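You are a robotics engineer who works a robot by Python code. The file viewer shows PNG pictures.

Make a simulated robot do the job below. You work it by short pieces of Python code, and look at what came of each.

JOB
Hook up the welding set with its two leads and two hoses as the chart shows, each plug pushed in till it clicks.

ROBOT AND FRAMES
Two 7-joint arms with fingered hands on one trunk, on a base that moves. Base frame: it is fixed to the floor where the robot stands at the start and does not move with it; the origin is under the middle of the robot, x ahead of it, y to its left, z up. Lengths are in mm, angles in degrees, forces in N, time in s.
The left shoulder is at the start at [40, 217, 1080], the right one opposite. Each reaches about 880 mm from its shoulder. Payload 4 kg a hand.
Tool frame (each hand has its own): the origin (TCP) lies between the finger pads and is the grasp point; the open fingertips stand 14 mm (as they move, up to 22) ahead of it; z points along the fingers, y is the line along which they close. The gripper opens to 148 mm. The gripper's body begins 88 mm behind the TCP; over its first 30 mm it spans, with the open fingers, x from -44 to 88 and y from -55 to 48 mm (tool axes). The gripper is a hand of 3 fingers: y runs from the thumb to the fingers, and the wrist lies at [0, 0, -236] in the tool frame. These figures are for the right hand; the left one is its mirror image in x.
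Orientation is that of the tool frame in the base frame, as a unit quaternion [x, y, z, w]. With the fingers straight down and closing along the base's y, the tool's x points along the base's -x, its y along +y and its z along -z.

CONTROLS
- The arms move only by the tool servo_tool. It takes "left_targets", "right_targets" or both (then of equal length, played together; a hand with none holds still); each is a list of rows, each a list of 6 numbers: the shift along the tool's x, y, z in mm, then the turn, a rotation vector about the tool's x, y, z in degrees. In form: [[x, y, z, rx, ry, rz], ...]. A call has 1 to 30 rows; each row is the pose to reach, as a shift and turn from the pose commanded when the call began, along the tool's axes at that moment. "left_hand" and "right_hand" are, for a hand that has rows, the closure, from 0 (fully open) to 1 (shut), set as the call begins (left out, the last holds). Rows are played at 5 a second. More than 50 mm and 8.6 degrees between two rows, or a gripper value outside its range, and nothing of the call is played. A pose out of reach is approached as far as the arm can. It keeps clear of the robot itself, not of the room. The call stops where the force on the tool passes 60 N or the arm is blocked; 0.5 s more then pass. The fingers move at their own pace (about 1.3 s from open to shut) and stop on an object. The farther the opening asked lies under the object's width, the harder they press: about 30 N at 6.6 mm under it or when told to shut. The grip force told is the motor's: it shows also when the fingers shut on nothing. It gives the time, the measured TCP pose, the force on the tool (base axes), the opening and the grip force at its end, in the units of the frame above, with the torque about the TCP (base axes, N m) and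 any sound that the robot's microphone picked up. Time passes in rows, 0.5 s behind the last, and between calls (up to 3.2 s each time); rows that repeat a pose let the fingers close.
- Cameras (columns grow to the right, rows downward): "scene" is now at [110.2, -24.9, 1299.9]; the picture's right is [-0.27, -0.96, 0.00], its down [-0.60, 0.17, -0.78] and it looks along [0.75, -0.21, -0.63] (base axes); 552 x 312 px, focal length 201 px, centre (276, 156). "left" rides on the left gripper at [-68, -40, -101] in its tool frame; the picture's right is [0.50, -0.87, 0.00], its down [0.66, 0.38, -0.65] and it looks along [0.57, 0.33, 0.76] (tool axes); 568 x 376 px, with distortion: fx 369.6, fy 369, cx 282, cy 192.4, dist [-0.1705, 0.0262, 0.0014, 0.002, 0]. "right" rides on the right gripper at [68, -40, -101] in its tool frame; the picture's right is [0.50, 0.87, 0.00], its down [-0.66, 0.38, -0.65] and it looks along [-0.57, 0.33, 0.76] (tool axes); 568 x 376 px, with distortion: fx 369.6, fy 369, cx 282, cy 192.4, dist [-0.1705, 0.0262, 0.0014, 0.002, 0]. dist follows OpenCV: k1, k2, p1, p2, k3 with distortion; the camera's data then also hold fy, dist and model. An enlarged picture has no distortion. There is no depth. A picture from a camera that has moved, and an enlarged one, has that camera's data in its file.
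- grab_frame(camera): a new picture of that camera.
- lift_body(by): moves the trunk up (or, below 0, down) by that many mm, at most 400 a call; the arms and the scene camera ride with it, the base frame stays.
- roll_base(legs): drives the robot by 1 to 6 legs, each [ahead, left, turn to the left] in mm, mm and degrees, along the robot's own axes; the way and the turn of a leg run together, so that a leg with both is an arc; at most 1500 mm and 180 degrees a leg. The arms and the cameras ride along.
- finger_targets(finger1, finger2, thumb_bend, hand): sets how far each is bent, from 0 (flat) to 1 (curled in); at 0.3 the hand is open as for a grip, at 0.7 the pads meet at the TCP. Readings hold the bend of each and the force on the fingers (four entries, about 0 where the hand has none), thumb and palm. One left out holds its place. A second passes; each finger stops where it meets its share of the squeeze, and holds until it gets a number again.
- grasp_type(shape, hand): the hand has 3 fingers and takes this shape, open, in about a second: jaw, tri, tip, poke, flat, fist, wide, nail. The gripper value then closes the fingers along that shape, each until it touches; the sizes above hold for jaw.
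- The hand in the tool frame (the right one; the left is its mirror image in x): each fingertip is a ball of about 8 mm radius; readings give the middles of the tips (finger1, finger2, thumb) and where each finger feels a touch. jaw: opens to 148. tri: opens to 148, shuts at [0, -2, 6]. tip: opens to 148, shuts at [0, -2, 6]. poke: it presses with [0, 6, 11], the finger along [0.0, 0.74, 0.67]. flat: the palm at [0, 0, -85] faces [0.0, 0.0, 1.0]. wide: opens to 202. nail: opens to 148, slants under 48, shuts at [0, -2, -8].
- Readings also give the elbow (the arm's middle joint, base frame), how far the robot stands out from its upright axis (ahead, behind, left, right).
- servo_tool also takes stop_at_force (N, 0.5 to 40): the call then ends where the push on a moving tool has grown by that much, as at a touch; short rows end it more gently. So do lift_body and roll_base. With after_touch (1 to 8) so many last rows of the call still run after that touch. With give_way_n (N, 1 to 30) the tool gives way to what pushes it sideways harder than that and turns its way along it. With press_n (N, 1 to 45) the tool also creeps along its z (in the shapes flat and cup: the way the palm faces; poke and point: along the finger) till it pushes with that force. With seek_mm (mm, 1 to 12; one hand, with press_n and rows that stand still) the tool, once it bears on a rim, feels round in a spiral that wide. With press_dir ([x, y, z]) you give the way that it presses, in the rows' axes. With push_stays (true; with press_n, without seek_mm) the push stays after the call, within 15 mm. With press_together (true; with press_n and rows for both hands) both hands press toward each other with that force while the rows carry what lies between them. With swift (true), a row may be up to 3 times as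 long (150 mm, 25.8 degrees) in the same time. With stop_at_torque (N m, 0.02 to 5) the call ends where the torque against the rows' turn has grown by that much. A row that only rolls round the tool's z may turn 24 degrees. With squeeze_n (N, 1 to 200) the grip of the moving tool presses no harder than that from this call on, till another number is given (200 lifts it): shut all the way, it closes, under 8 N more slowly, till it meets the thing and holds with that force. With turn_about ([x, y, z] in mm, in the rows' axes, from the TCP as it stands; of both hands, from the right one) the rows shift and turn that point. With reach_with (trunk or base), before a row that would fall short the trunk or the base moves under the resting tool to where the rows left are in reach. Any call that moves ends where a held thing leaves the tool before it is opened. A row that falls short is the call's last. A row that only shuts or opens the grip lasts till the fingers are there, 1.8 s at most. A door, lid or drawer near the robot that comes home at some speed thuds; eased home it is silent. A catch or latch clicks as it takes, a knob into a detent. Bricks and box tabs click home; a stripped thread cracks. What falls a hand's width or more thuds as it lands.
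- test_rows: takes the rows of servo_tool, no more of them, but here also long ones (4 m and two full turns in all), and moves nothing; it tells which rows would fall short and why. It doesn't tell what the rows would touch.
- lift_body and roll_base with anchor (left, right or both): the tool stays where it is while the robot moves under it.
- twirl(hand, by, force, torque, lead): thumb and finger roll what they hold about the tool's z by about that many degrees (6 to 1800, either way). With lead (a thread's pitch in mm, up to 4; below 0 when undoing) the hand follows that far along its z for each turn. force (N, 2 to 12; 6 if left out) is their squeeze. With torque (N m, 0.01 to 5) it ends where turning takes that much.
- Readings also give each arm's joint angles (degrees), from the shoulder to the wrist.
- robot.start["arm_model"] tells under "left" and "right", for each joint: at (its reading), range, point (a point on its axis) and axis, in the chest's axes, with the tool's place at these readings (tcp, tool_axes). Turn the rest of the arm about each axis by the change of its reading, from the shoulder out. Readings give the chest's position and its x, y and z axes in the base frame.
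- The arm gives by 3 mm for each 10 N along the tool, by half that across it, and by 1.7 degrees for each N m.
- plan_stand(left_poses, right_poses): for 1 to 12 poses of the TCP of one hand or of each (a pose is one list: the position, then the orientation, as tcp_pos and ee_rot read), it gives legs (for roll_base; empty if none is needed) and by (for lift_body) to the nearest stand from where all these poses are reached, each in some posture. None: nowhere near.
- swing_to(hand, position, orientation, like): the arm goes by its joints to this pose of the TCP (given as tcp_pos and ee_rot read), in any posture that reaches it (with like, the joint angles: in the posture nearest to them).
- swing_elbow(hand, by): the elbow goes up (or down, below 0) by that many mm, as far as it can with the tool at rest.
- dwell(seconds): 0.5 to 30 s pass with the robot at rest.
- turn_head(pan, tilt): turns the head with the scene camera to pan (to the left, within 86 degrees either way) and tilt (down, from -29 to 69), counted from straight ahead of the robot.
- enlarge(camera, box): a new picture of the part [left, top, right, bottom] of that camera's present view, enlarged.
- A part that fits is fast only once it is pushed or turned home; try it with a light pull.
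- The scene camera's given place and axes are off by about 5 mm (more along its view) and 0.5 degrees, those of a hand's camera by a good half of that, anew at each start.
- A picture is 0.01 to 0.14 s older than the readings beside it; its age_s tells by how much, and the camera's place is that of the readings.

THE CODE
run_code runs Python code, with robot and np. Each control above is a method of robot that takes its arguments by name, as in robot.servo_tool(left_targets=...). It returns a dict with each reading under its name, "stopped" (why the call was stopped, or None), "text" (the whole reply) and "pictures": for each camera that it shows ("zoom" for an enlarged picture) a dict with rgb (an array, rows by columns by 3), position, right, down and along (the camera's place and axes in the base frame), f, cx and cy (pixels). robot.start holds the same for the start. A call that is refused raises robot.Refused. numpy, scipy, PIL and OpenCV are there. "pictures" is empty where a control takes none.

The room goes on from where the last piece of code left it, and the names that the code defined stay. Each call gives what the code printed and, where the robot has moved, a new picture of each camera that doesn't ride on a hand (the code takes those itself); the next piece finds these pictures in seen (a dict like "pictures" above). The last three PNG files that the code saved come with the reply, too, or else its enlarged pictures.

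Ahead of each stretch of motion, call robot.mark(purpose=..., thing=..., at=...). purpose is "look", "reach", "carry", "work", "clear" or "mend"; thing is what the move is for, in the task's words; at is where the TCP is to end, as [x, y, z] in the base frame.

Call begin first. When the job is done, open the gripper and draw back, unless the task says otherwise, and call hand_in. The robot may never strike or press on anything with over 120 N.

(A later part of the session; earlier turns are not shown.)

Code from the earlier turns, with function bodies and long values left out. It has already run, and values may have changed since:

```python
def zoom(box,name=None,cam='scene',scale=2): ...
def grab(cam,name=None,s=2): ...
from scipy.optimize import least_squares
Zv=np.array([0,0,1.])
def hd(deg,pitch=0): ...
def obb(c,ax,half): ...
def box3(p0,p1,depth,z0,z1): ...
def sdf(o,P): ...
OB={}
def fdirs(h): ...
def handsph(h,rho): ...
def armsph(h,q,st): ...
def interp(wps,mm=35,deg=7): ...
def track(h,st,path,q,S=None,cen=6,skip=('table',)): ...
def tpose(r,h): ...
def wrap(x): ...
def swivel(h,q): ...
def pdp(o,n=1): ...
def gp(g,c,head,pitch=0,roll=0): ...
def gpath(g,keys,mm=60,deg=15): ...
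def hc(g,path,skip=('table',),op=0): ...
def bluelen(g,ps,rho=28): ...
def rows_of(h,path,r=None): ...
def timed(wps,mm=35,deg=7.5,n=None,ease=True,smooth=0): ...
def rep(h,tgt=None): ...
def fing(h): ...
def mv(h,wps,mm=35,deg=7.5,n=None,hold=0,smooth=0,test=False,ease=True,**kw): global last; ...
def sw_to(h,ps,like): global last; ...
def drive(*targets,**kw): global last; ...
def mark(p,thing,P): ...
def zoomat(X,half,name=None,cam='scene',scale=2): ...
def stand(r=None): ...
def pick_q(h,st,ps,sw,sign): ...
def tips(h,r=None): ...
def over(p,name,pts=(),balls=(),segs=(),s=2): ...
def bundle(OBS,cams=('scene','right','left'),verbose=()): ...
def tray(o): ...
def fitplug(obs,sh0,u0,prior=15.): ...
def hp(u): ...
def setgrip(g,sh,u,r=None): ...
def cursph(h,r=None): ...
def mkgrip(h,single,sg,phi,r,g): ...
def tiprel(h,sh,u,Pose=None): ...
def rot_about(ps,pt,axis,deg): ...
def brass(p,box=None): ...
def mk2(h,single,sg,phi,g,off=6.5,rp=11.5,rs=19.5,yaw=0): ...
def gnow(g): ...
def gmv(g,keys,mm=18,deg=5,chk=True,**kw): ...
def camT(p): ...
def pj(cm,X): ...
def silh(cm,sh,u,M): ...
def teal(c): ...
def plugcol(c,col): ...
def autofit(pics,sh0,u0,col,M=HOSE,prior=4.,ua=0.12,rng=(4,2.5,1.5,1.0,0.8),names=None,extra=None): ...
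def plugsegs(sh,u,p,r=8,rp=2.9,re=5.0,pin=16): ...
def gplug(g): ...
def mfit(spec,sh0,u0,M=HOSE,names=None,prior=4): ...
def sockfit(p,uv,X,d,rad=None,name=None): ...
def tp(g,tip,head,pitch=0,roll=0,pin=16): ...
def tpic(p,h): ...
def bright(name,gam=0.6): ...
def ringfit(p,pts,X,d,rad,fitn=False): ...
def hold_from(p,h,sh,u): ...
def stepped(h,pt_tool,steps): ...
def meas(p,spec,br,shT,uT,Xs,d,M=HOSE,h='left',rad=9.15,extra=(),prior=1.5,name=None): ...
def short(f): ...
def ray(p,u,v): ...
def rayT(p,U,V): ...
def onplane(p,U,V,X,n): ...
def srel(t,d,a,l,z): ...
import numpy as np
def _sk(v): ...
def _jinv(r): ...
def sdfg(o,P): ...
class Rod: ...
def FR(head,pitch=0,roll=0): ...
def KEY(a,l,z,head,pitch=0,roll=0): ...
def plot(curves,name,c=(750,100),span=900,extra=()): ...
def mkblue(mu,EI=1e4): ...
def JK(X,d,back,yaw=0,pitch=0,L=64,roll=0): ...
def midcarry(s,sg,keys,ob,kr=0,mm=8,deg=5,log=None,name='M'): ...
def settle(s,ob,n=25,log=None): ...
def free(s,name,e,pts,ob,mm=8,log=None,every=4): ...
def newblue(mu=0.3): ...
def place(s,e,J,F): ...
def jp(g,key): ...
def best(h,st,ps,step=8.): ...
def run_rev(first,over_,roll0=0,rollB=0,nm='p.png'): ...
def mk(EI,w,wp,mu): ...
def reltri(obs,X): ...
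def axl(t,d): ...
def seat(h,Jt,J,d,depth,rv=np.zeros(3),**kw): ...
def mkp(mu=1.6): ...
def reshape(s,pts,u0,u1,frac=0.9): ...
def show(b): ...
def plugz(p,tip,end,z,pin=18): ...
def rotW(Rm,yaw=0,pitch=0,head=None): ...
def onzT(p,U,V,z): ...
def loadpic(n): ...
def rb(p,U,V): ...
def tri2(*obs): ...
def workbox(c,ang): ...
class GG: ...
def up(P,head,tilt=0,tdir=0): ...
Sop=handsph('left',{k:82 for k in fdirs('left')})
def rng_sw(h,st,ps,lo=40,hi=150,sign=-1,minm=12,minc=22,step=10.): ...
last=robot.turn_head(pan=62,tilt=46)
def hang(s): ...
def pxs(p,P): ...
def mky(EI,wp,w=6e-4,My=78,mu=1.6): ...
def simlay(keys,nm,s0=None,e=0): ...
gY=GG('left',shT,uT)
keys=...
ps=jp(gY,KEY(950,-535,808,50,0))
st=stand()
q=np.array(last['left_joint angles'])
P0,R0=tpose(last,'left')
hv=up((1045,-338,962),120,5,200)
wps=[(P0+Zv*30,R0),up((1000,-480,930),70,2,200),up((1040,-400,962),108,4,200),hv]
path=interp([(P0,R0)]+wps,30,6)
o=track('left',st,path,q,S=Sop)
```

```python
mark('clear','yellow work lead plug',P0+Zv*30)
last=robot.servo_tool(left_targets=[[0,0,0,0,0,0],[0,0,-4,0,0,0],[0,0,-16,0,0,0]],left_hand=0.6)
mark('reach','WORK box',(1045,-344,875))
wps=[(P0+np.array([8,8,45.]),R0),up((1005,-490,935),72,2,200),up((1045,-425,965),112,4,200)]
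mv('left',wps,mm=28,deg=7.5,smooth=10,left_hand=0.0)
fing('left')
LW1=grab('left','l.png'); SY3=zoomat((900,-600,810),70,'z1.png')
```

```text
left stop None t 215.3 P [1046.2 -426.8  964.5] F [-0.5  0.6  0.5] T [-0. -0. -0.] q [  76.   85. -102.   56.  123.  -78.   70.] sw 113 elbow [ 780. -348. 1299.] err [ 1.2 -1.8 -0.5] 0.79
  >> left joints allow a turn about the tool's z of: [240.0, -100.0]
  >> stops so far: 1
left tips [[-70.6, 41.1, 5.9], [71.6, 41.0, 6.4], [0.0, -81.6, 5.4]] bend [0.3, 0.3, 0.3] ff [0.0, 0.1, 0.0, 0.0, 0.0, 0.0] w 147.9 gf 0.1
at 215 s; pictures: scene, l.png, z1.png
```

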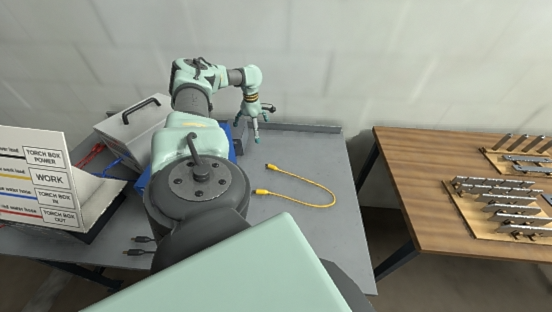

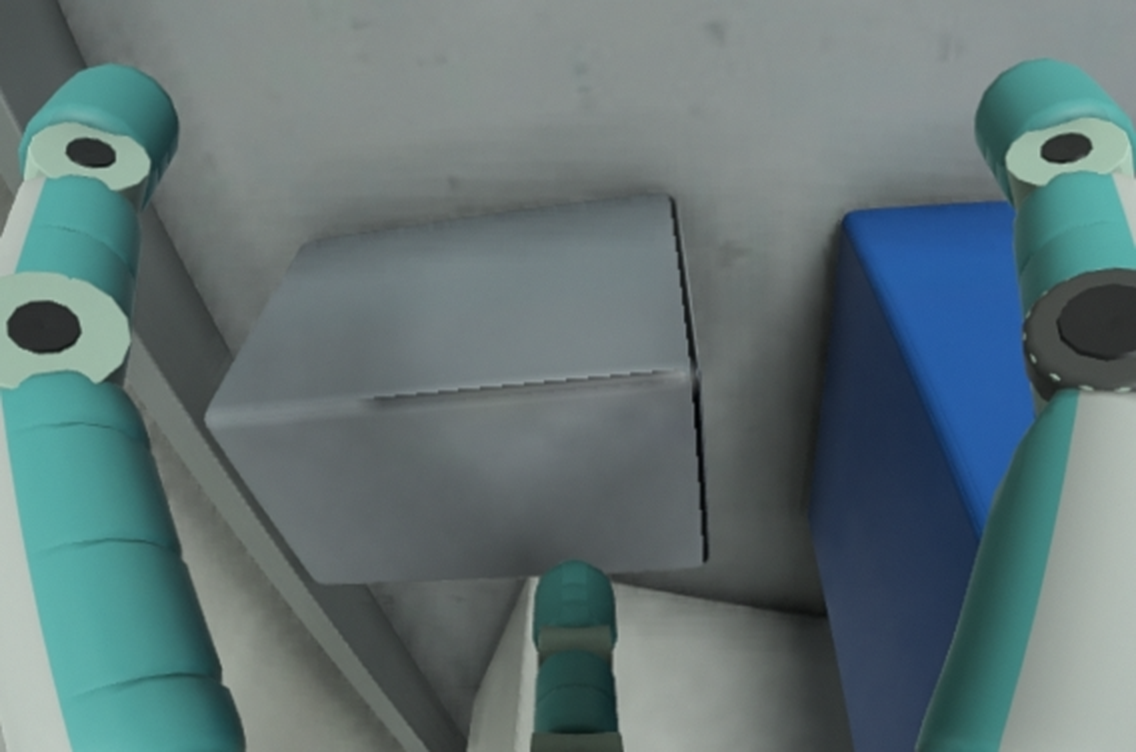

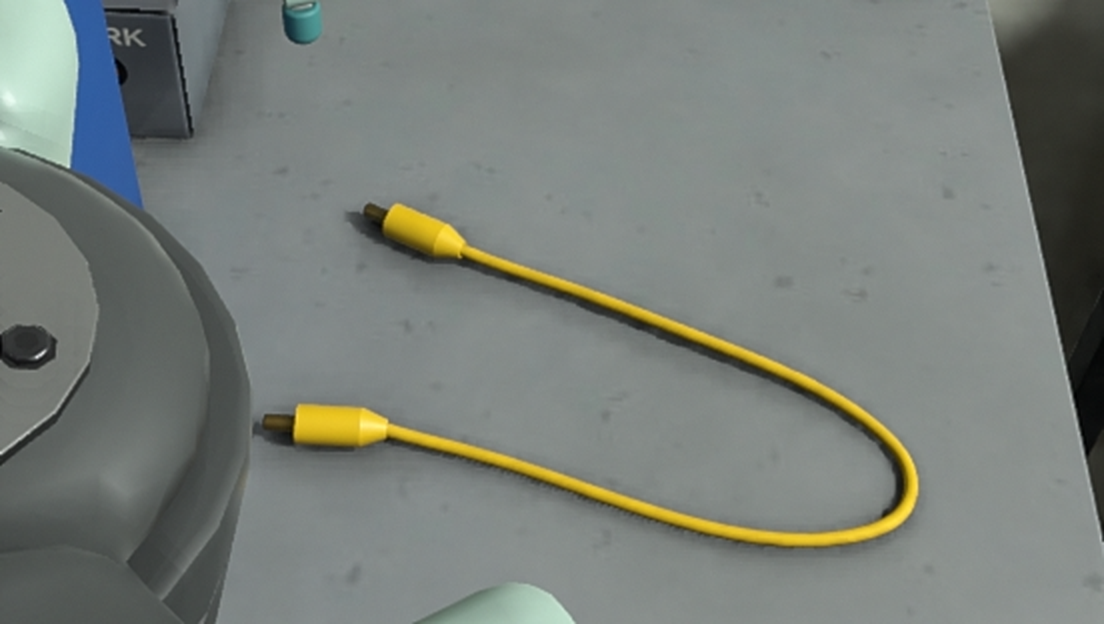

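```python
for z in (802,): print('bottom',[onzT(LW1,U,V,z)[:2].round(1).tolist() for U,V in [(300,245),(672,194),(843,213),(1008,201),(808,505)]])
for z in (905,911,917): print('top',z,[onzT(LW1,U,V,z)[:2].round(1).tolist() for U,V in [(203,418),(700,372),(709,564),(316,584)]])
print('scene',[onzT(SY3,U,V,802)[:2].round(1).tolist() for U,V in [(192,138),(135,138)]],onzT(SY3,176,12,911))
def boxsegs(o):
    V=[o[1]+(np.array(sg)*o[3])@o[2] for sg in np.array(np.meshgrid([-1,1],[-1,1],[-1,1])).reshape(3,-1).T]
    return [[V[i]*(1-t)+V[j]*t for t in np.linspace(0,1,8)] for i in range(8) for j in range(i) if bin(i^j).count('1')==1]
over(LW1,'l.png',segs=boxsegs(OB['work'])+[[np.array([956,-353,z]) for z in np.linspace(802,960,8)],[np.array([956,l,802]) for l in np.linspace(-353,-157,8)]])
```

```text
bottom [[1182.9, -362.8], [1024.3, -366.7], [956.4, -351.8], [887.9, -352.8], [956.6, -164.3]]
top 905 [[1184.3, -360.7], [1022.6, -364.7], [1020.9, -266.6], [1183.3, -260.6]]
top 911 [[1178.6, -366.3], [1023.0, -370.1], [1021.3, -275.8], [1177.6, -269.9]]
top 917 [[1172.9, -371.8], [1023.4, -375.5], [1021.8, -284.9], [1172.0, -279.3]]
scene [[1024.7, -367.2], [1021.2, -331.3]] [1021.5 -371.1  911. ]
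at 215 s; pictures: l.png
```

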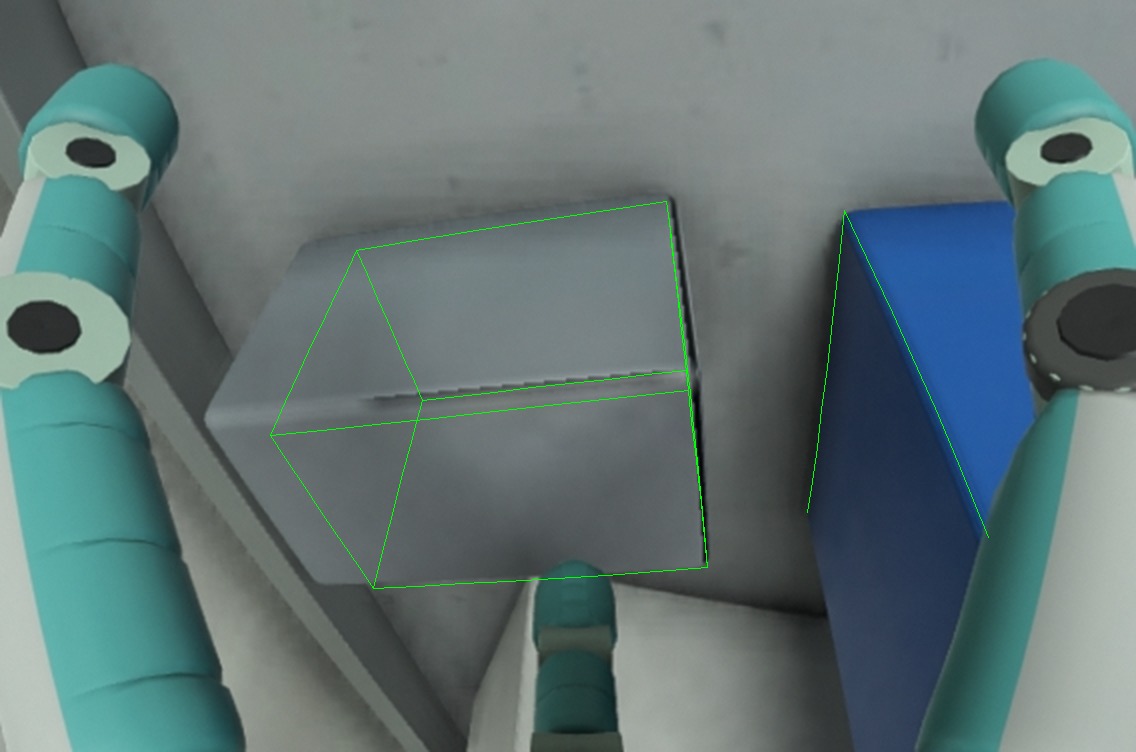

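```python
def workbox(c,ang):
    u=hd(ang); return obb(np.array([c[0],c[1],854.5]),[u,np.cross(Zv,u),Zv],[80,49,52.5])
CW0=np.array([1102.,-315.7]); AW0=1.6; OB['work']=workbox(CW0,AW0)
OB['inverter']=box3((643,-352),(643,-157),313.5,802,1049)
Sh=handsph('left',{'finger1':82,'finger2':60,'thumb_bend':54})
for i,t in enumerate(np.linspace(1,0,7)): Sh[i,:3]=np.r_[fdirs('left')['finger1'][:2]*(40+98*t),-88+25*t]
def hookpose(tip,h,tilt=8,tdir=205):
    P,Rm=up((0,0,0),h,tilt,tdir); return np.array(tip,float)-Rm@Sh[7,:3],Rm
st=stand()
for tip,h in [((1050,-254,857),120),((1055,-254,857),115),((1045,-254,860),125)]:
    ps=hookpose(tip,h); W=ps[0]+Sh[:,:3]@ps[1].T
    print(tip,h,ps[0].round(0),[(k,round(float((sdf(OB[k],W)-Sh[:,3]).min()),1),int((sdf(OB[k],W)-Sh[:,3]).argmin())) for k in ('work','inverter','cooler','splash')],(sdf(OB['work'],W)-Sh[:,3])[[0,3,6,7,9,11,12,14,16,18]].round(0))
    for zz in (1190,1230,1270): print('  ',zz,[(x[0],x[2],x[3],int(x[1][3])) for x in rng_sw('left',st[:3]+(zz,),ps,lo=70,minm=5,minc=5)])
```

```text
(1050, -254, 857) 120 [1049. -314.  859.] [('work', 6.1, 7), ('inverter', 17.2, 18), ('cooler', 140.9, 9), ('splash', 109.8, 0)] [27. 25. 32.  6. 10.  9. 11. 11. 20. 28.]
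   1190 [(110, 20, 10, 53), (120, 38, 13, 53), (130, 30, 16, 53), (140, 21, 19, 53), (150, 11, 21, 53)]
   1230 [(100, 44, 10, 49), (110, 42, 13, 49), (120, 40, 15, 49), (130, 6, 18, 49), (140, 15, 20, 49), (150, 12, 22, 49)]
   1270 [(80, 41, 7, 42), (90, 41, 10, 42), (100, 41, 12, 42), (110, 41, 15, 42), (120, 40, 17, 42), (130, 32, 19, 42), (140, 22, 21, 42)]
(1055, -254, 857) 115 [1049. -314.  859.] [('work', 6.0, 7), ('inverter', 14.2, 18), ('cooler', 138.7, 9), ('splash', 113.3, 0)] [33. 24. 31.  6. 10.  8. 11. 13. 22. 31.]
   1190 [(110, 19, 10, 53), (120, 38, 13, 53), (130, 30, 16, 53), (140, 21, 18, 53), (150, 11, 20, 53)]
   1230 [(100, 44, 9, 49), (110, 42, 12, 49), (120, 40, 15, 49), (140, 14, 20, 49), (150, 12, 22, 49)]
   1270 [(80, 41, 6, 42), (90, 41, 9, 42), (100, 41, 12, 42), (110, 41, 14, 42), (120, 40, 16, 42), (130, 32, 18, 42), (140, 22, 20, 42)]
(1045, -254, 860) 125 [1050. -314.  863.] [('work', 6.3, 7), ('inverter', 20.9, 18), ('cooler', 143.1, 9), ('splash', 109.3, 0)] [26. 29. 36.  6. 10.  9. 15.  8. 17. 25.]
   1190 [(110, 25, 14, 53), (120, 38, 17, 53), (130, 30, 20, 53), (140, 21, 22, 53), (150, 11, 24, 53)]
   1230 [(100, 42, 13, 49), (110, 39, 16, 49), (120, 39, 19, 49), (130, 18, 21, 49), (140, 19, 24, 49), (150, 12, 26, 49)]
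   1270 [(70, 41, 8, 43), (80, 41, 10, 43), (90, 41, 13, 43), (100, 41, 16, 43), (110, 41, 18, 43), (120, 40, 20, 43), (130, 32, 23, 43), (140, 21, 24, 43)]
at 215 s; pictures: none, as the robot has not moved
```

```python
for tip,h,tl,td in [((1048,-254,866),122,3,250),((1048,-254,866),122,8,270),((1048,-254,866),122,0,270),((1052,-254,870),122,5,270)]:
    ps=hookpose(tip,h,tl,td); W=ps[0]+Sh[:,:3]@ps[1].T
    print(tip,h,tl,td,ps[0].round(0),[(k,round(float((sdf(OB[k],W)-Sh[:,3]).min()),1),int((sdf(OB[k],W)-Sh[:,3]).argmin())) for k in ('work','inverter')],(sdf(OB['work'],W)-Sh[:,3])[[0,3,6,7,9,11,12,14,16,18]].round(0))
    for zz in (1210,1240): print('  ',zz,[(x[0],x[2],x[3],int(x[1][3])) for x in rng_sw('left',st[:3]+(zz,),ps,lo=90,minm=5,minc=5)])
S,W=armsph('left',np.array(last['left_joint angles']),st); over(grab('scene'),'s.png',balls=[(x[:3],x[3]) for x in S[6:]])
z_=zoom([160,40,290,150],'z1.png'); over(z_,'z1.png',balls=[(x[:3],x[3]) for x in S[6:]])
```

```text
(1048, -254, 866) 122 3 250 [1050. -314.  869.] [('work', 6.2, 7), ('inverter', 23.6, 18)] [23. 27. 39.  6. 10. 12. 21. 10. 17. 23.]
   1210 [(90, 35, 21, 36), (100, 35, 28, 36), (110, 35, 30, 36), (120, 28, 32, 36), (130, 10, 34, 36)]
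   1240 [(90, 30, 29, 31), (100, 30, 30, 31), (110, 30, 32, 31), (120, 29, 33, 31), (130, 20, 35, 31), (140, 10, 36, 31)]
(1048, -254, 866) 122 8 270 [1050. -314.  864.] [('work', 6.2, 7), ('inverter', 24.8, 18)] [18. 16. 30.  6.  9.  8. 20. 10. 17. 21.]
   1210 [(90, 35, 19, 36), (100, 35, 24, 36), (110, 35, 27, 36), (120, 33, 29, 36), (130, 16, 31, 36)]
   1240 [(90, 29, 24, 31), (100, 29, 27, 31), (110, 29, 29, 31), (120, 29, 30, 31), (130, 25, 31, 31), (140, 16, 33, 31)]
(1048, -254, 866) 122 0 270 [1050. -314.  872.] [('work', 6.2, 7), ('inverter', 24.4, 18)] [24. 31. 42.  6. 11. 14. 22. 10. 17. 23.]
   1210 [(90, 28, 29, 30), (100, 28, 32, 30), (110, 28, 34, 30), (120, 23, 36, 30), (130, 14, 37, 30)]
   1240 [(90, 21, 33, 23), (100, 21, 35, 23), (110, 21, 36, 23), (120, 21, 37, 23), (130, 13, 37, 23)]
(1052, -254, 870) 122 5 270 [1054. -314.  871.] [('work', 6.1, 7), ('inverter', 28.5, 18)] [22. 26. 39.  6.  9. 13. 24.  6. 13. 18.]
   1210 [(90, 30, 27, 31), (100, 30, 30, 31), (110, 30, 34, 31), (120, 28, 37, 31), (130, 20, 38, 31)]
   1240 [(90, 23, 31, 25), (100, 23, 34, 25), (110, 23, 36, 25), (120, 23, 38, 25), (130, 19, 39, 25), (140, 10, 39, 25)]
at 215 s; pictures: s.png, z1.png
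```

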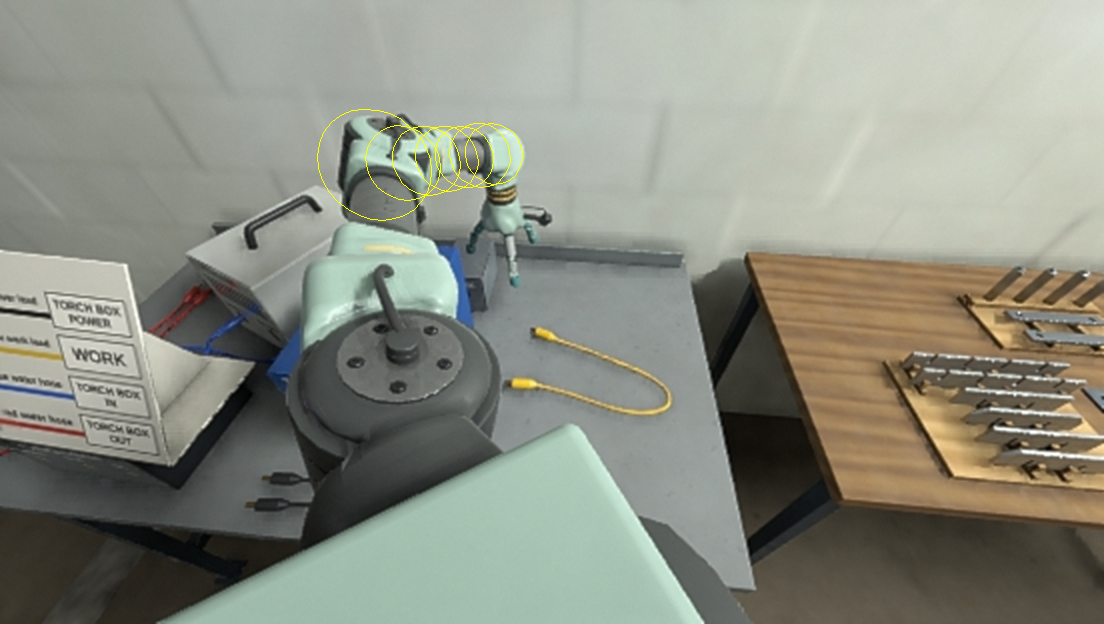

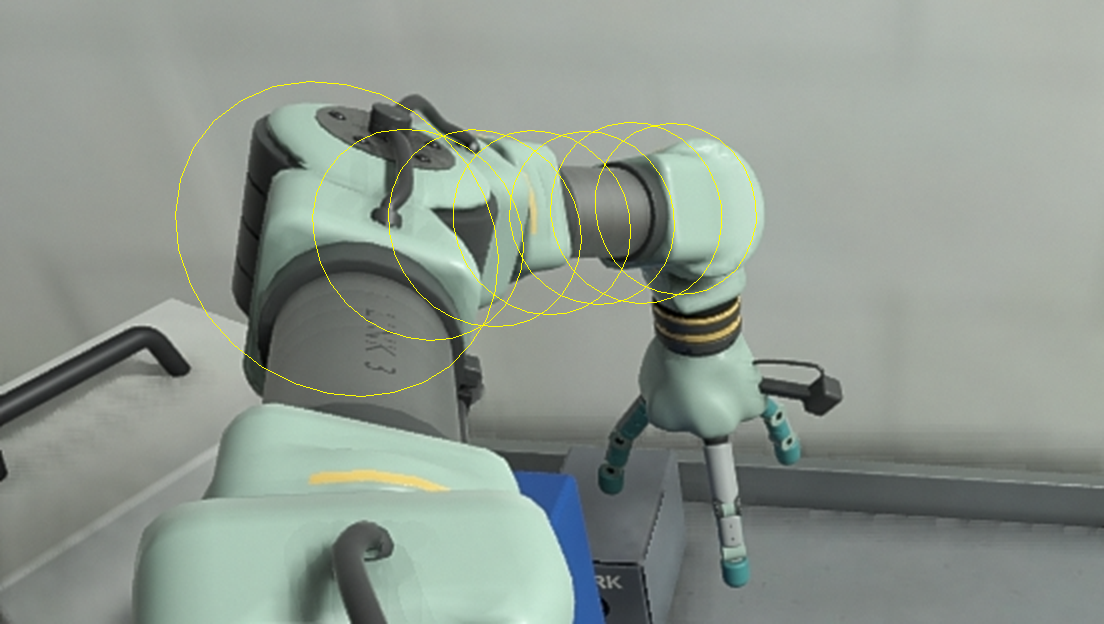

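```python
last=robot.finger_targets(hand='left',finger1=0.05,finger2=0.42,thumb_bend=0.45); fing('left')
T=np.array(last['left_fingertips']); Sh[7,:3]=T[1]
psH=hookpose((1048,-253,862),122,6,235); hvH=(psH[0]+Zv*90,psH[1]); print(psH[0],[ (psH[0]+psH[1]@t).round(0) for t in T])
mv('left',[hvH],mm=28,deg=6)
print(tips('left'))
LW2=grab('left','l.png'); over(LW2,'l.png',segs=boxsegs(OB['work']))
```

```text
left tips [[-95.3, 54.8, -11.2], [51.9, 30.0, 6.8], [-0.3, -63.5, 8.6]] bend [0.05, 0.42, 0.34] ff [0.1, 0.0, 0.0, 0.0, 0.0, 0.0] w 138.1 gf 0.1
[1049.8 -313.3  863.8] [array([1146., -366.,  876.]), array([1048., -253.,  862.]), array([ 997., -346.,  849.])]
left stop None t 218.4 P [1050.2 -314.5  952.2] F [ 0.3  0.2 -0.6] T [ 0. -0. -0.] q [  68.   87. -104.   43.  132.  -73.   61.] sw 125 elbow [ 773. -331. 1296.] err [ 0.4 -1.2 -1.6] 0.39
  >> left joints allow a turn about the tool's z of: [230.0, -110.0]
  >> stops so far: 1
[array([1146.5, -367. ,  965.4]), array([1048.2, -254.2,  950.3]), array([1008.4, -340.9,  942.2])]
at 218 s; pictures: scene, l.png
```

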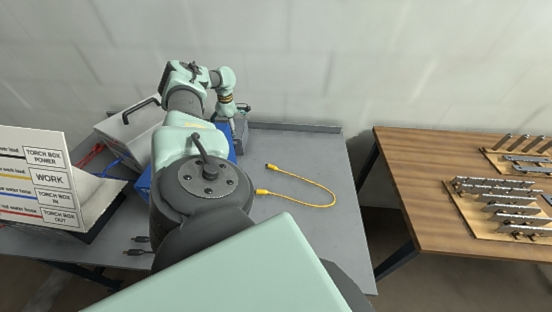

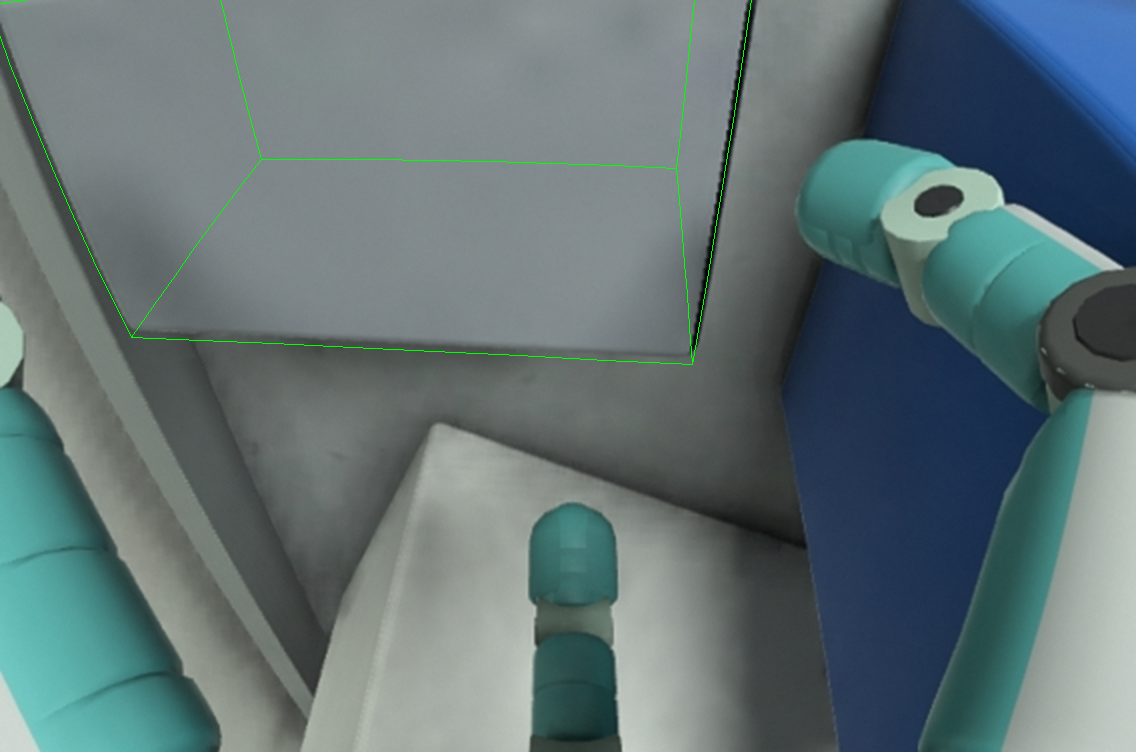

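```python
def handsph2(h,rz):
    S=handsph(h,{k:v[0] for k,v in rz.items()}); ez=np.array([0,0,1.])
    for j,(k,d_) in enumerate(fdirs(h).items()):
        b=np.array([40.,-88]); t=np.array(rz[k],float); L1_,L2_=(50,53) if k!='thumb_bend' else (50,55.5)
        D=min(np.linalg.norm(t-b),L1_+L2_-.1); ang=np.arctan2(t[0]-b[0],t[1]-b[1])+np.arccos((L1_*L1_+D*D-L2_*L2_)/(2*L1_*D))
        kn=b+L1_*np.array([np.sin(ang),np.cos(ang)]); v=t-kn; dj=kn+v*0.64+np.array([v[1],-v[0]])*0.06
        for i,p in enumerate([t,(t+dj)/2,dj,(dj+kn)/2,kn,(kn+b)/2,b]): S[7*j+i,:3]=d_*p[0]+ez*p[1]
    return S
Sh=handsph2('left',{'finger1':(110,-11),'finger2':(60,6.8),'thumb_bend':(54,6)})
def evalhook(tip,h,tl,td,pr=False):
    ps=hookpose(tip,h,tl,td); W=ps[0]+Sh[:,:3]@ps[1].T; dw=sdf(OB['work'],W)-Sh[:,3]; di=sdf(OB['inverter'],W)-Sh[:,3]
    wr=ps[0]-ps[1][:,2]*236; reach=np.linalg.norm(wr-np.array([450,-496,1228]))
    return min(dw[:7].min(),dw[14:].min(),di.min()-2,(dw[8:14].min()-dw[7])*5+3,(640-reach)),dw[:7].min().round(),dw[14:].min().round(),di.min().round(),dw[7:13].round(),round(reach)
res=[]
for a_ in (1050,1056,1062,1068):
  for h in (95,100,105,110):
    for tl,td in [(0,0),(5,180),(5,270),(5,225),(5,135),(9,180),(9,225)]:
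        res.append((evalhook((a_,-254,866),h,tl,td),a_,h,tl,td))
res.sort(key=lambda x:-x[0][0])
for r in res[:8]: print(r)
```

```text
((np.float64(7.735201787425051), np.float64(8.0), np.float64(14.0), np.float64(15.0), array([ 6.,  8., 11., 12., 15., 24.]), 631), 1068, 105, 5, 135)
((np.float64(7.334276874847092), np.float64(8.0), np.float64(20.0), np.float64(9.0), array([ 6.,  9., 11., 12., 16., 24.]), 626), 1062, 105, 5, 135)
((np.float64(7.062543431052859), np.float64(9.0), np.float64(20.0), np.float64(9.0), array([ 6.,  8., 11., 12., 15., 24.]), 627), 1068, 100, 5, 135)
((np.float64(6.328058014637461), np.float64(6.0), np.float64(13.0), np.float64(11.0), array([ 6.,  8., 10., 10., 13., 21.]), 607), 1068, 105, 9, 180)
((np.float64(5.978043406424717), np.float64(6.0), np.float64(20.0), np.float64(8.0), array([ 6.,  8., 10., 10., 13., 22.]), 618), 1068, 100, 5, 180)
((np.float64(4.88095062251006), np.float64(5.0), np.float64(7.0), np.float64(18.0), array([ 6.,  8., 10., 10., 13., 21.]), 611), 1068, 110, 9, 180)
((np.float64(4.740183867952737), np.float64(7.0), np.float64(25.0), np.float64(7.0), array([ 6.,  8., 10., 10., 12., 23.]), 633), 1068, 95, 0, 0)
((np.float64(4.7197970523825035), np.float64(5.0), np.float64(13.0), np.float64(12.0), array([ 6.,  8., 10., 10., 13., 22.]), 605), 1062, 110, 9, 180)
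at 218 s; pictures: none, as the robot has not moved
```

```python
psH=hookpose((1064,-254,866),105,6,140); print(evalhook((1064,-254,866),105,6,140))
mv('left',[(psH[0]+Zv*88,psH[1])],mm=20,deg=6)
last=robot.lift_body(by=-88,stop_at_force=4); rep('left',psH); fing('left'); print(tips('left'))
LW3=grab('left','l.png'); over(LW3,'l.png',segs=boxsegs(OB['work']))
SW4=zoomat((1050,-330,870),30,'z1.png')
```

```text
(np.float64(7.9289638009264), np.float64(8.0), np.float64(18.0), np.float64(10.0), array([ 6.,  9., 11., 13., 16., 24.]), 624)
left stop None t 219.8 P [1047.2 -311.   962.8] F [ 0.7  0.1 -0.5] T [-0. -0.  0.] q [  65.   90. -103.   41.  145.  -72.   34.] sw 127 elbow [ 763. -316. 1300.] err [-0.7  0.4 -0.6] 0.38
  >> left joints allow a turn about the tool's z of: [200.0, -140.0]
  >> stops so far: 1
left stop None t 226.3 P [1046.1 -311.6  875.3] F [ 1.9 -0.9  0.6] T [ 0. -0.  0.] q [ 60.  90. -99.  40. 146. -72.  34.] sw 128 elbow [ 765. -319. 1212.] err [-1.7 -0.2 -0.1] 0.38
  >> left_touch: [[-77.0, 50.1, -26.4], -, -]
  >> stops so far: 1
left tips [[-94.0, 54.0, -11.1], [51.9, 30.0, 6.8], [-0.4, -50.2, 5.0]] bend [0.07, 0.42, 0.41] ff [0.4, 0.0, 0.0, 0.1, 0.0, 0.0] w 125.9 gf 0.1
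[array([1121.7, -386.9,  897.3]), array([1061.9, -254.1,  866. ]), array([ 998.3, -325.6,  867.4])]
at 226 s; pictures: scene, l.png, z1.png
```

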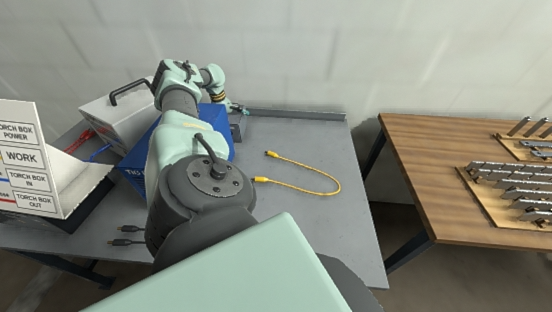

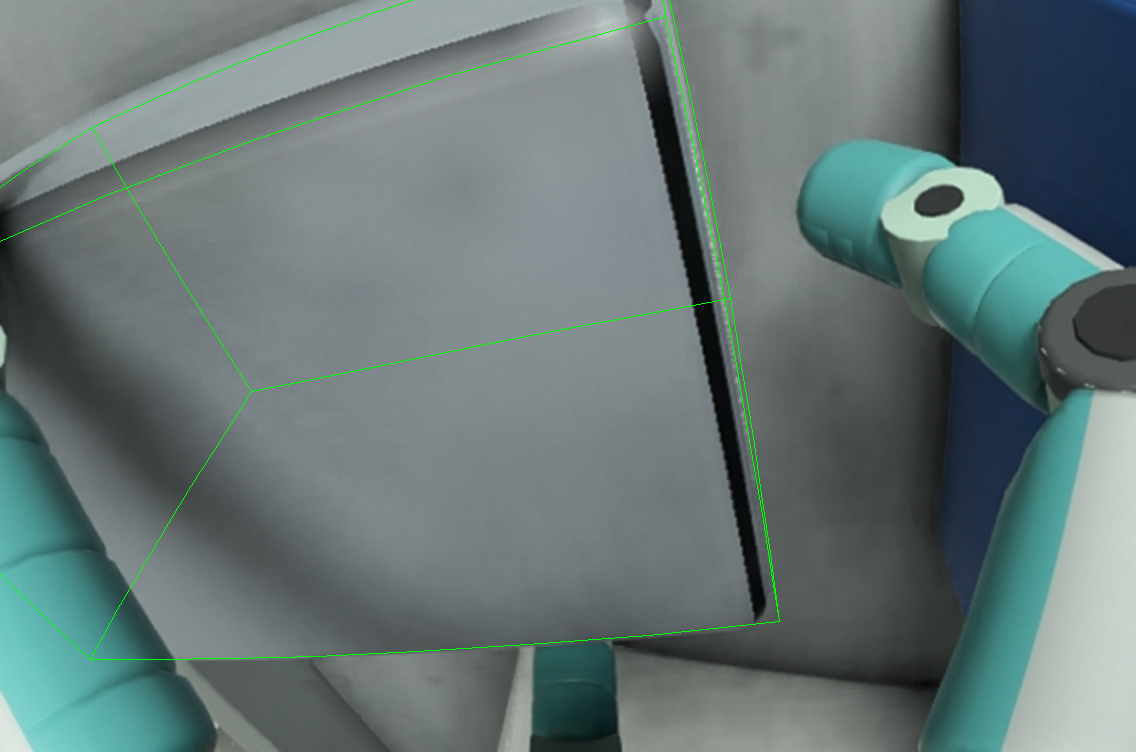

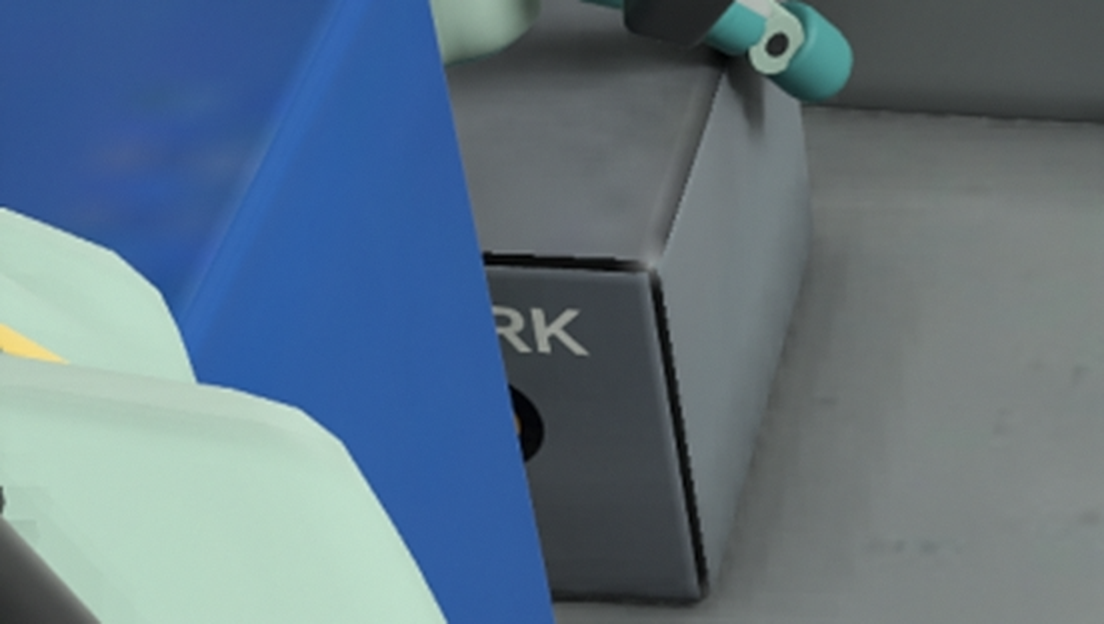

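```python
P0,R0=tpose(last,'left'); Phook0=P0.copy()
mark('work','WORK box',P0+np.array([-10,-55,0]))
mv('left',[(P0+np.array([-2,-26,1]),R0)],mm=4,ease=False,stop_at_force=25,squeeze_n=200,hold=2)
fing('left'); print(tips('left'))
LW3=grab('left','l.png'); over(LW3,'l.png',segs=boxsegs(OB['work']))
SW5=zoomat((1050,-330,870),30,'z1.png')
```

```text
left stop None t 228.5 P [1046.3 -327.8  876.8] F [ 1.9 10.9 -1.8] T [-0.1  0.   0.1] q [ 61.  90. -97.  46. 139. -72.  40.] sw 124 elbow [ 764. -316. 1220.] err [2.2 9.8 0.5] 0.66
  >> left_mean force: [4.73, 9.64, -3.03]
  >> left_touch: [-, [52.0, 31.5, 6.0], -]
  >> right_mean force: [0.07, 0.03, -0.1]
  >> left joints allow a turn about the tool's z of: [210.0, -130.0]
  >> stops so far: 1
left tips [[-95.3, 54.8, -11.1], [57.1, 31.6, 6.0], [0.6, -51.5, 4.8]] bend [0.05, 0.39, 0.41] ff [0.0, 11.4, 0.0, 0.0, 0.1, 0.0] w 127.5 gf 5.5
[array([1123.5, -403.9,  898. ]), array([1061.8, -264.7,  868.4]), array([ 997. , -341.5,  869. ])]
at 229 s; pictures: scene, l.png, z1.png
```

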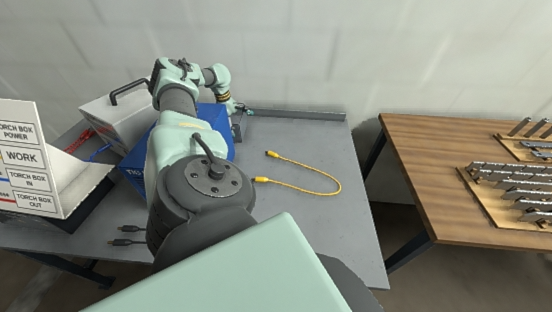

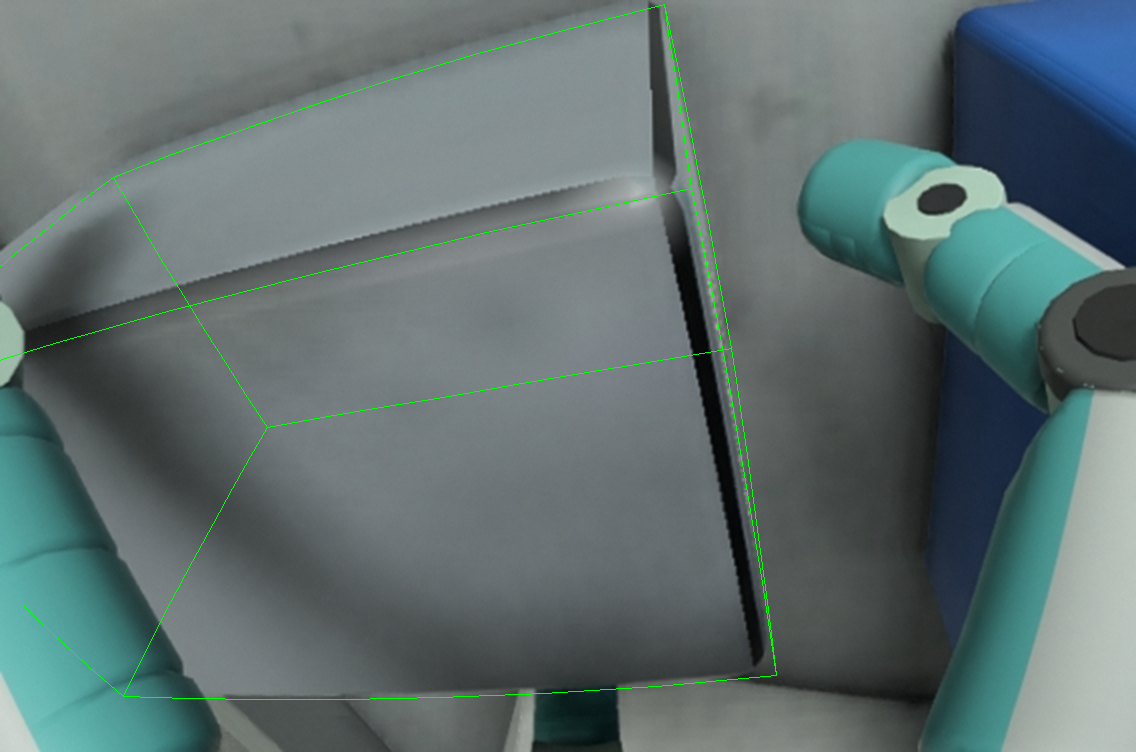

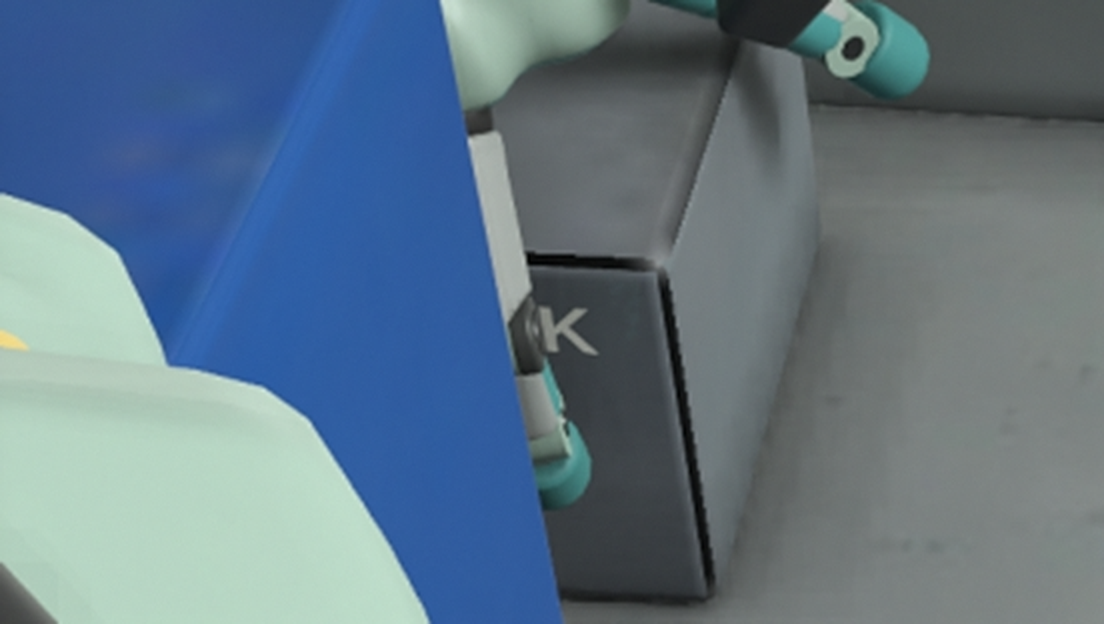

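```python
rv=lambda v:[float(x) for x in R0.T@np.array(v,float)]+[0,0,0]
last=robot.servo_tool(left_targets=[rv((-0.3*k,-4*k,0)) for k in range(1,8)]+[rv((-2.1,-28,0))]*2,stop_at_force=18)
rep('left'); fing('left'); print(tips('left'))
LW3=grab('left','l.png'); over(LW3,'l.png',segs=boxsegs(OB['work']))
SW5=zoomat((1050,-330,870),30,'z1.png')
```

```text
left stop None t 230.8 P [1040.6 -349.   876.6] F [-0.2 25.  -3.8] T [-0.7  0.   0.4] q [ 62.  91. -95.  52. 135. -71.  47.] sw 121 elbow [ 761. -312. 1220.] 
  >> left_mean force: [9.34, 24.39, -3.88]
  >> left_touch: [-, [60.2, 35.3, -36.2], -]
  >> right_mean force: [-0.21, 0.41, 0.34]
  >> left joints allow a turn about the tool's z of: [220.0, -120.0]
  >> stops so far: 1
left tips [[-95.3, 54.8, -11.1], [68.0, 37.5, 2.2], [0.2, -50.0, 4.7]] bend [0.05, 0.33, 0.4] ff [0.0, 24.7, 0.0, 0.0, 0.0, 0.0] w 127.0 gf 12.2
[array([1119. , -423.6,  898.7]), array([1057.5, -273.4,  870.7]), array([ 993.1, -363.4,  869.2])]
at 231 s; pictures: scene, l.png, z1.png
```

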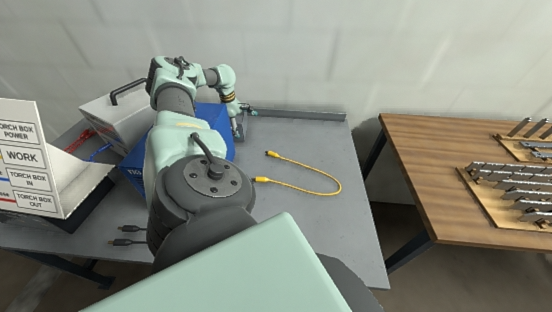

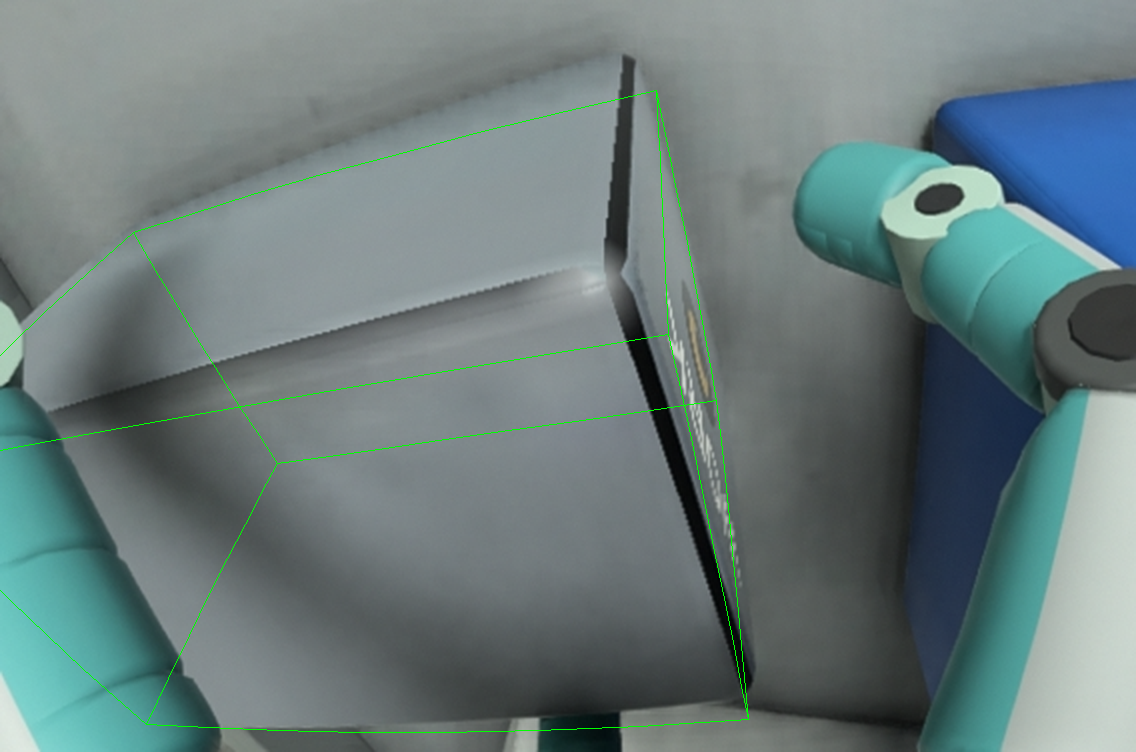

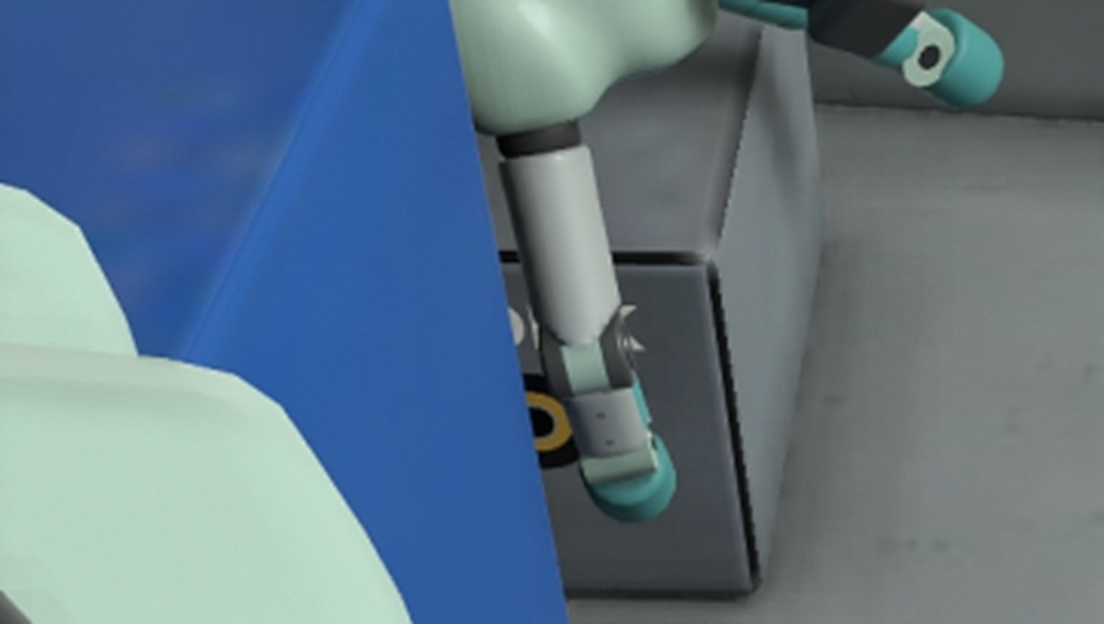

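```python
def fitbox(obs,c0=CW0,a0=AW0):
    "obs: (pic,(sx,sy,top),U,V): sx -1 front, sy -1 right"
    def f(v):
        u=hd(v[2]); l=np.cross(Zv,u); o=[]
        for p,(sx,sy,tp_),U,V in obs:
            Xp=np.r_[v[:2],802+105*tp_]+u*80*sx+l*49*sy; oo,dv=rayT(p,U,V); w=Xp-oo; o+=list(w-dv*(w@dv))
        return np.array(o)
    s=least_squares(f,np.r_[c0,a0]); v=s.x; u=hd(v[2])
    print('box',v.round(1),'shift',round(float(np.linalg.norm(v[:2]-CW0)),1),'turn',round(v[2]-AW0,1),'socket',(np.r_[v[:2],859]-u*80).round(1),'res',np.linalg.norm(s.fun.reshape(-1,3),axis=1).round(1)); return v
vb=fitbox([(LW3,(-1,-1,0),634,55),(LW3,(1,-1,0),133,228),(LW3,(-1,-1,1),630,275),(LW3,(-1,1,1),757,690)])
vb2=fitbox([(SW5,(-1,-1,0),760,597),(SW5,(1,-1,0),822,240),(SW5,(-1,-1,1),714,258)])
```

```text
box [1101.8 -321.1    4.7] shift 5.4 turn 3.1 socket [1022.  -327.7  859. ] res [1.  2.2 0.7 1. ]
box [1098.3 -322.6    5.5] shift 7.9 turn 3.9 socket [1018.6 -330.3  859. ] res [1.7 5.  3.1]
at 231 s; pictures: none, as the robot has not moved
```

```python
last=robot.servo_tool(left_targets=[rv((-0.3*k,-4*k,0)) for k in range(1,11)]+[rv((-3,-40,0))]*2,stop_at_force=14)
rep('left'); fing('left'); print(tips('left'))
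LW3=grab('left','l.png'); over(LW3,'l.png',segs=boxsegs(OB['work']))
SW5=zoomat((1050,-350,870),30,'z1.png')
```

```text
left stop None t 233.8 P [1037.  -385.   876.8] F [-8.3 24.9  2.4] T [-0.3 -0.3  1. ] q [ 63.  91. -93.  58. 128. -70.  56.] sw 117 elbow [ 764. -311. 1224.] 
  >> left_mean force: [2.17, 30.4, 1.67]
  >> left_touch: [-, [63.4, 35.0, -35.7], -]
  >> right_mean force: [-0.09, 0.1, 0.12]
  >> left joints allow a turn about the tool's z of: [220.0, -110.0]
  >> stops so far: 1
left tips [[-95.3, 54.8, -11.1], [71.3, 33.3, 1.8], [0.2, -50.0, 4.7]] bend [0.05, 0.32, 0.4] ff [0.0, 27.0, 0.1, 0.1, 0.0, 0.0] w 127.0 gf 13.5
[array([1116.3, -458.4,  899.7]), array([1047.7, -307.2,  871.2]), array([ 989.8, -400.2,  868.7])]
at 234 s; pictures: scene, l.png, z1.png
```

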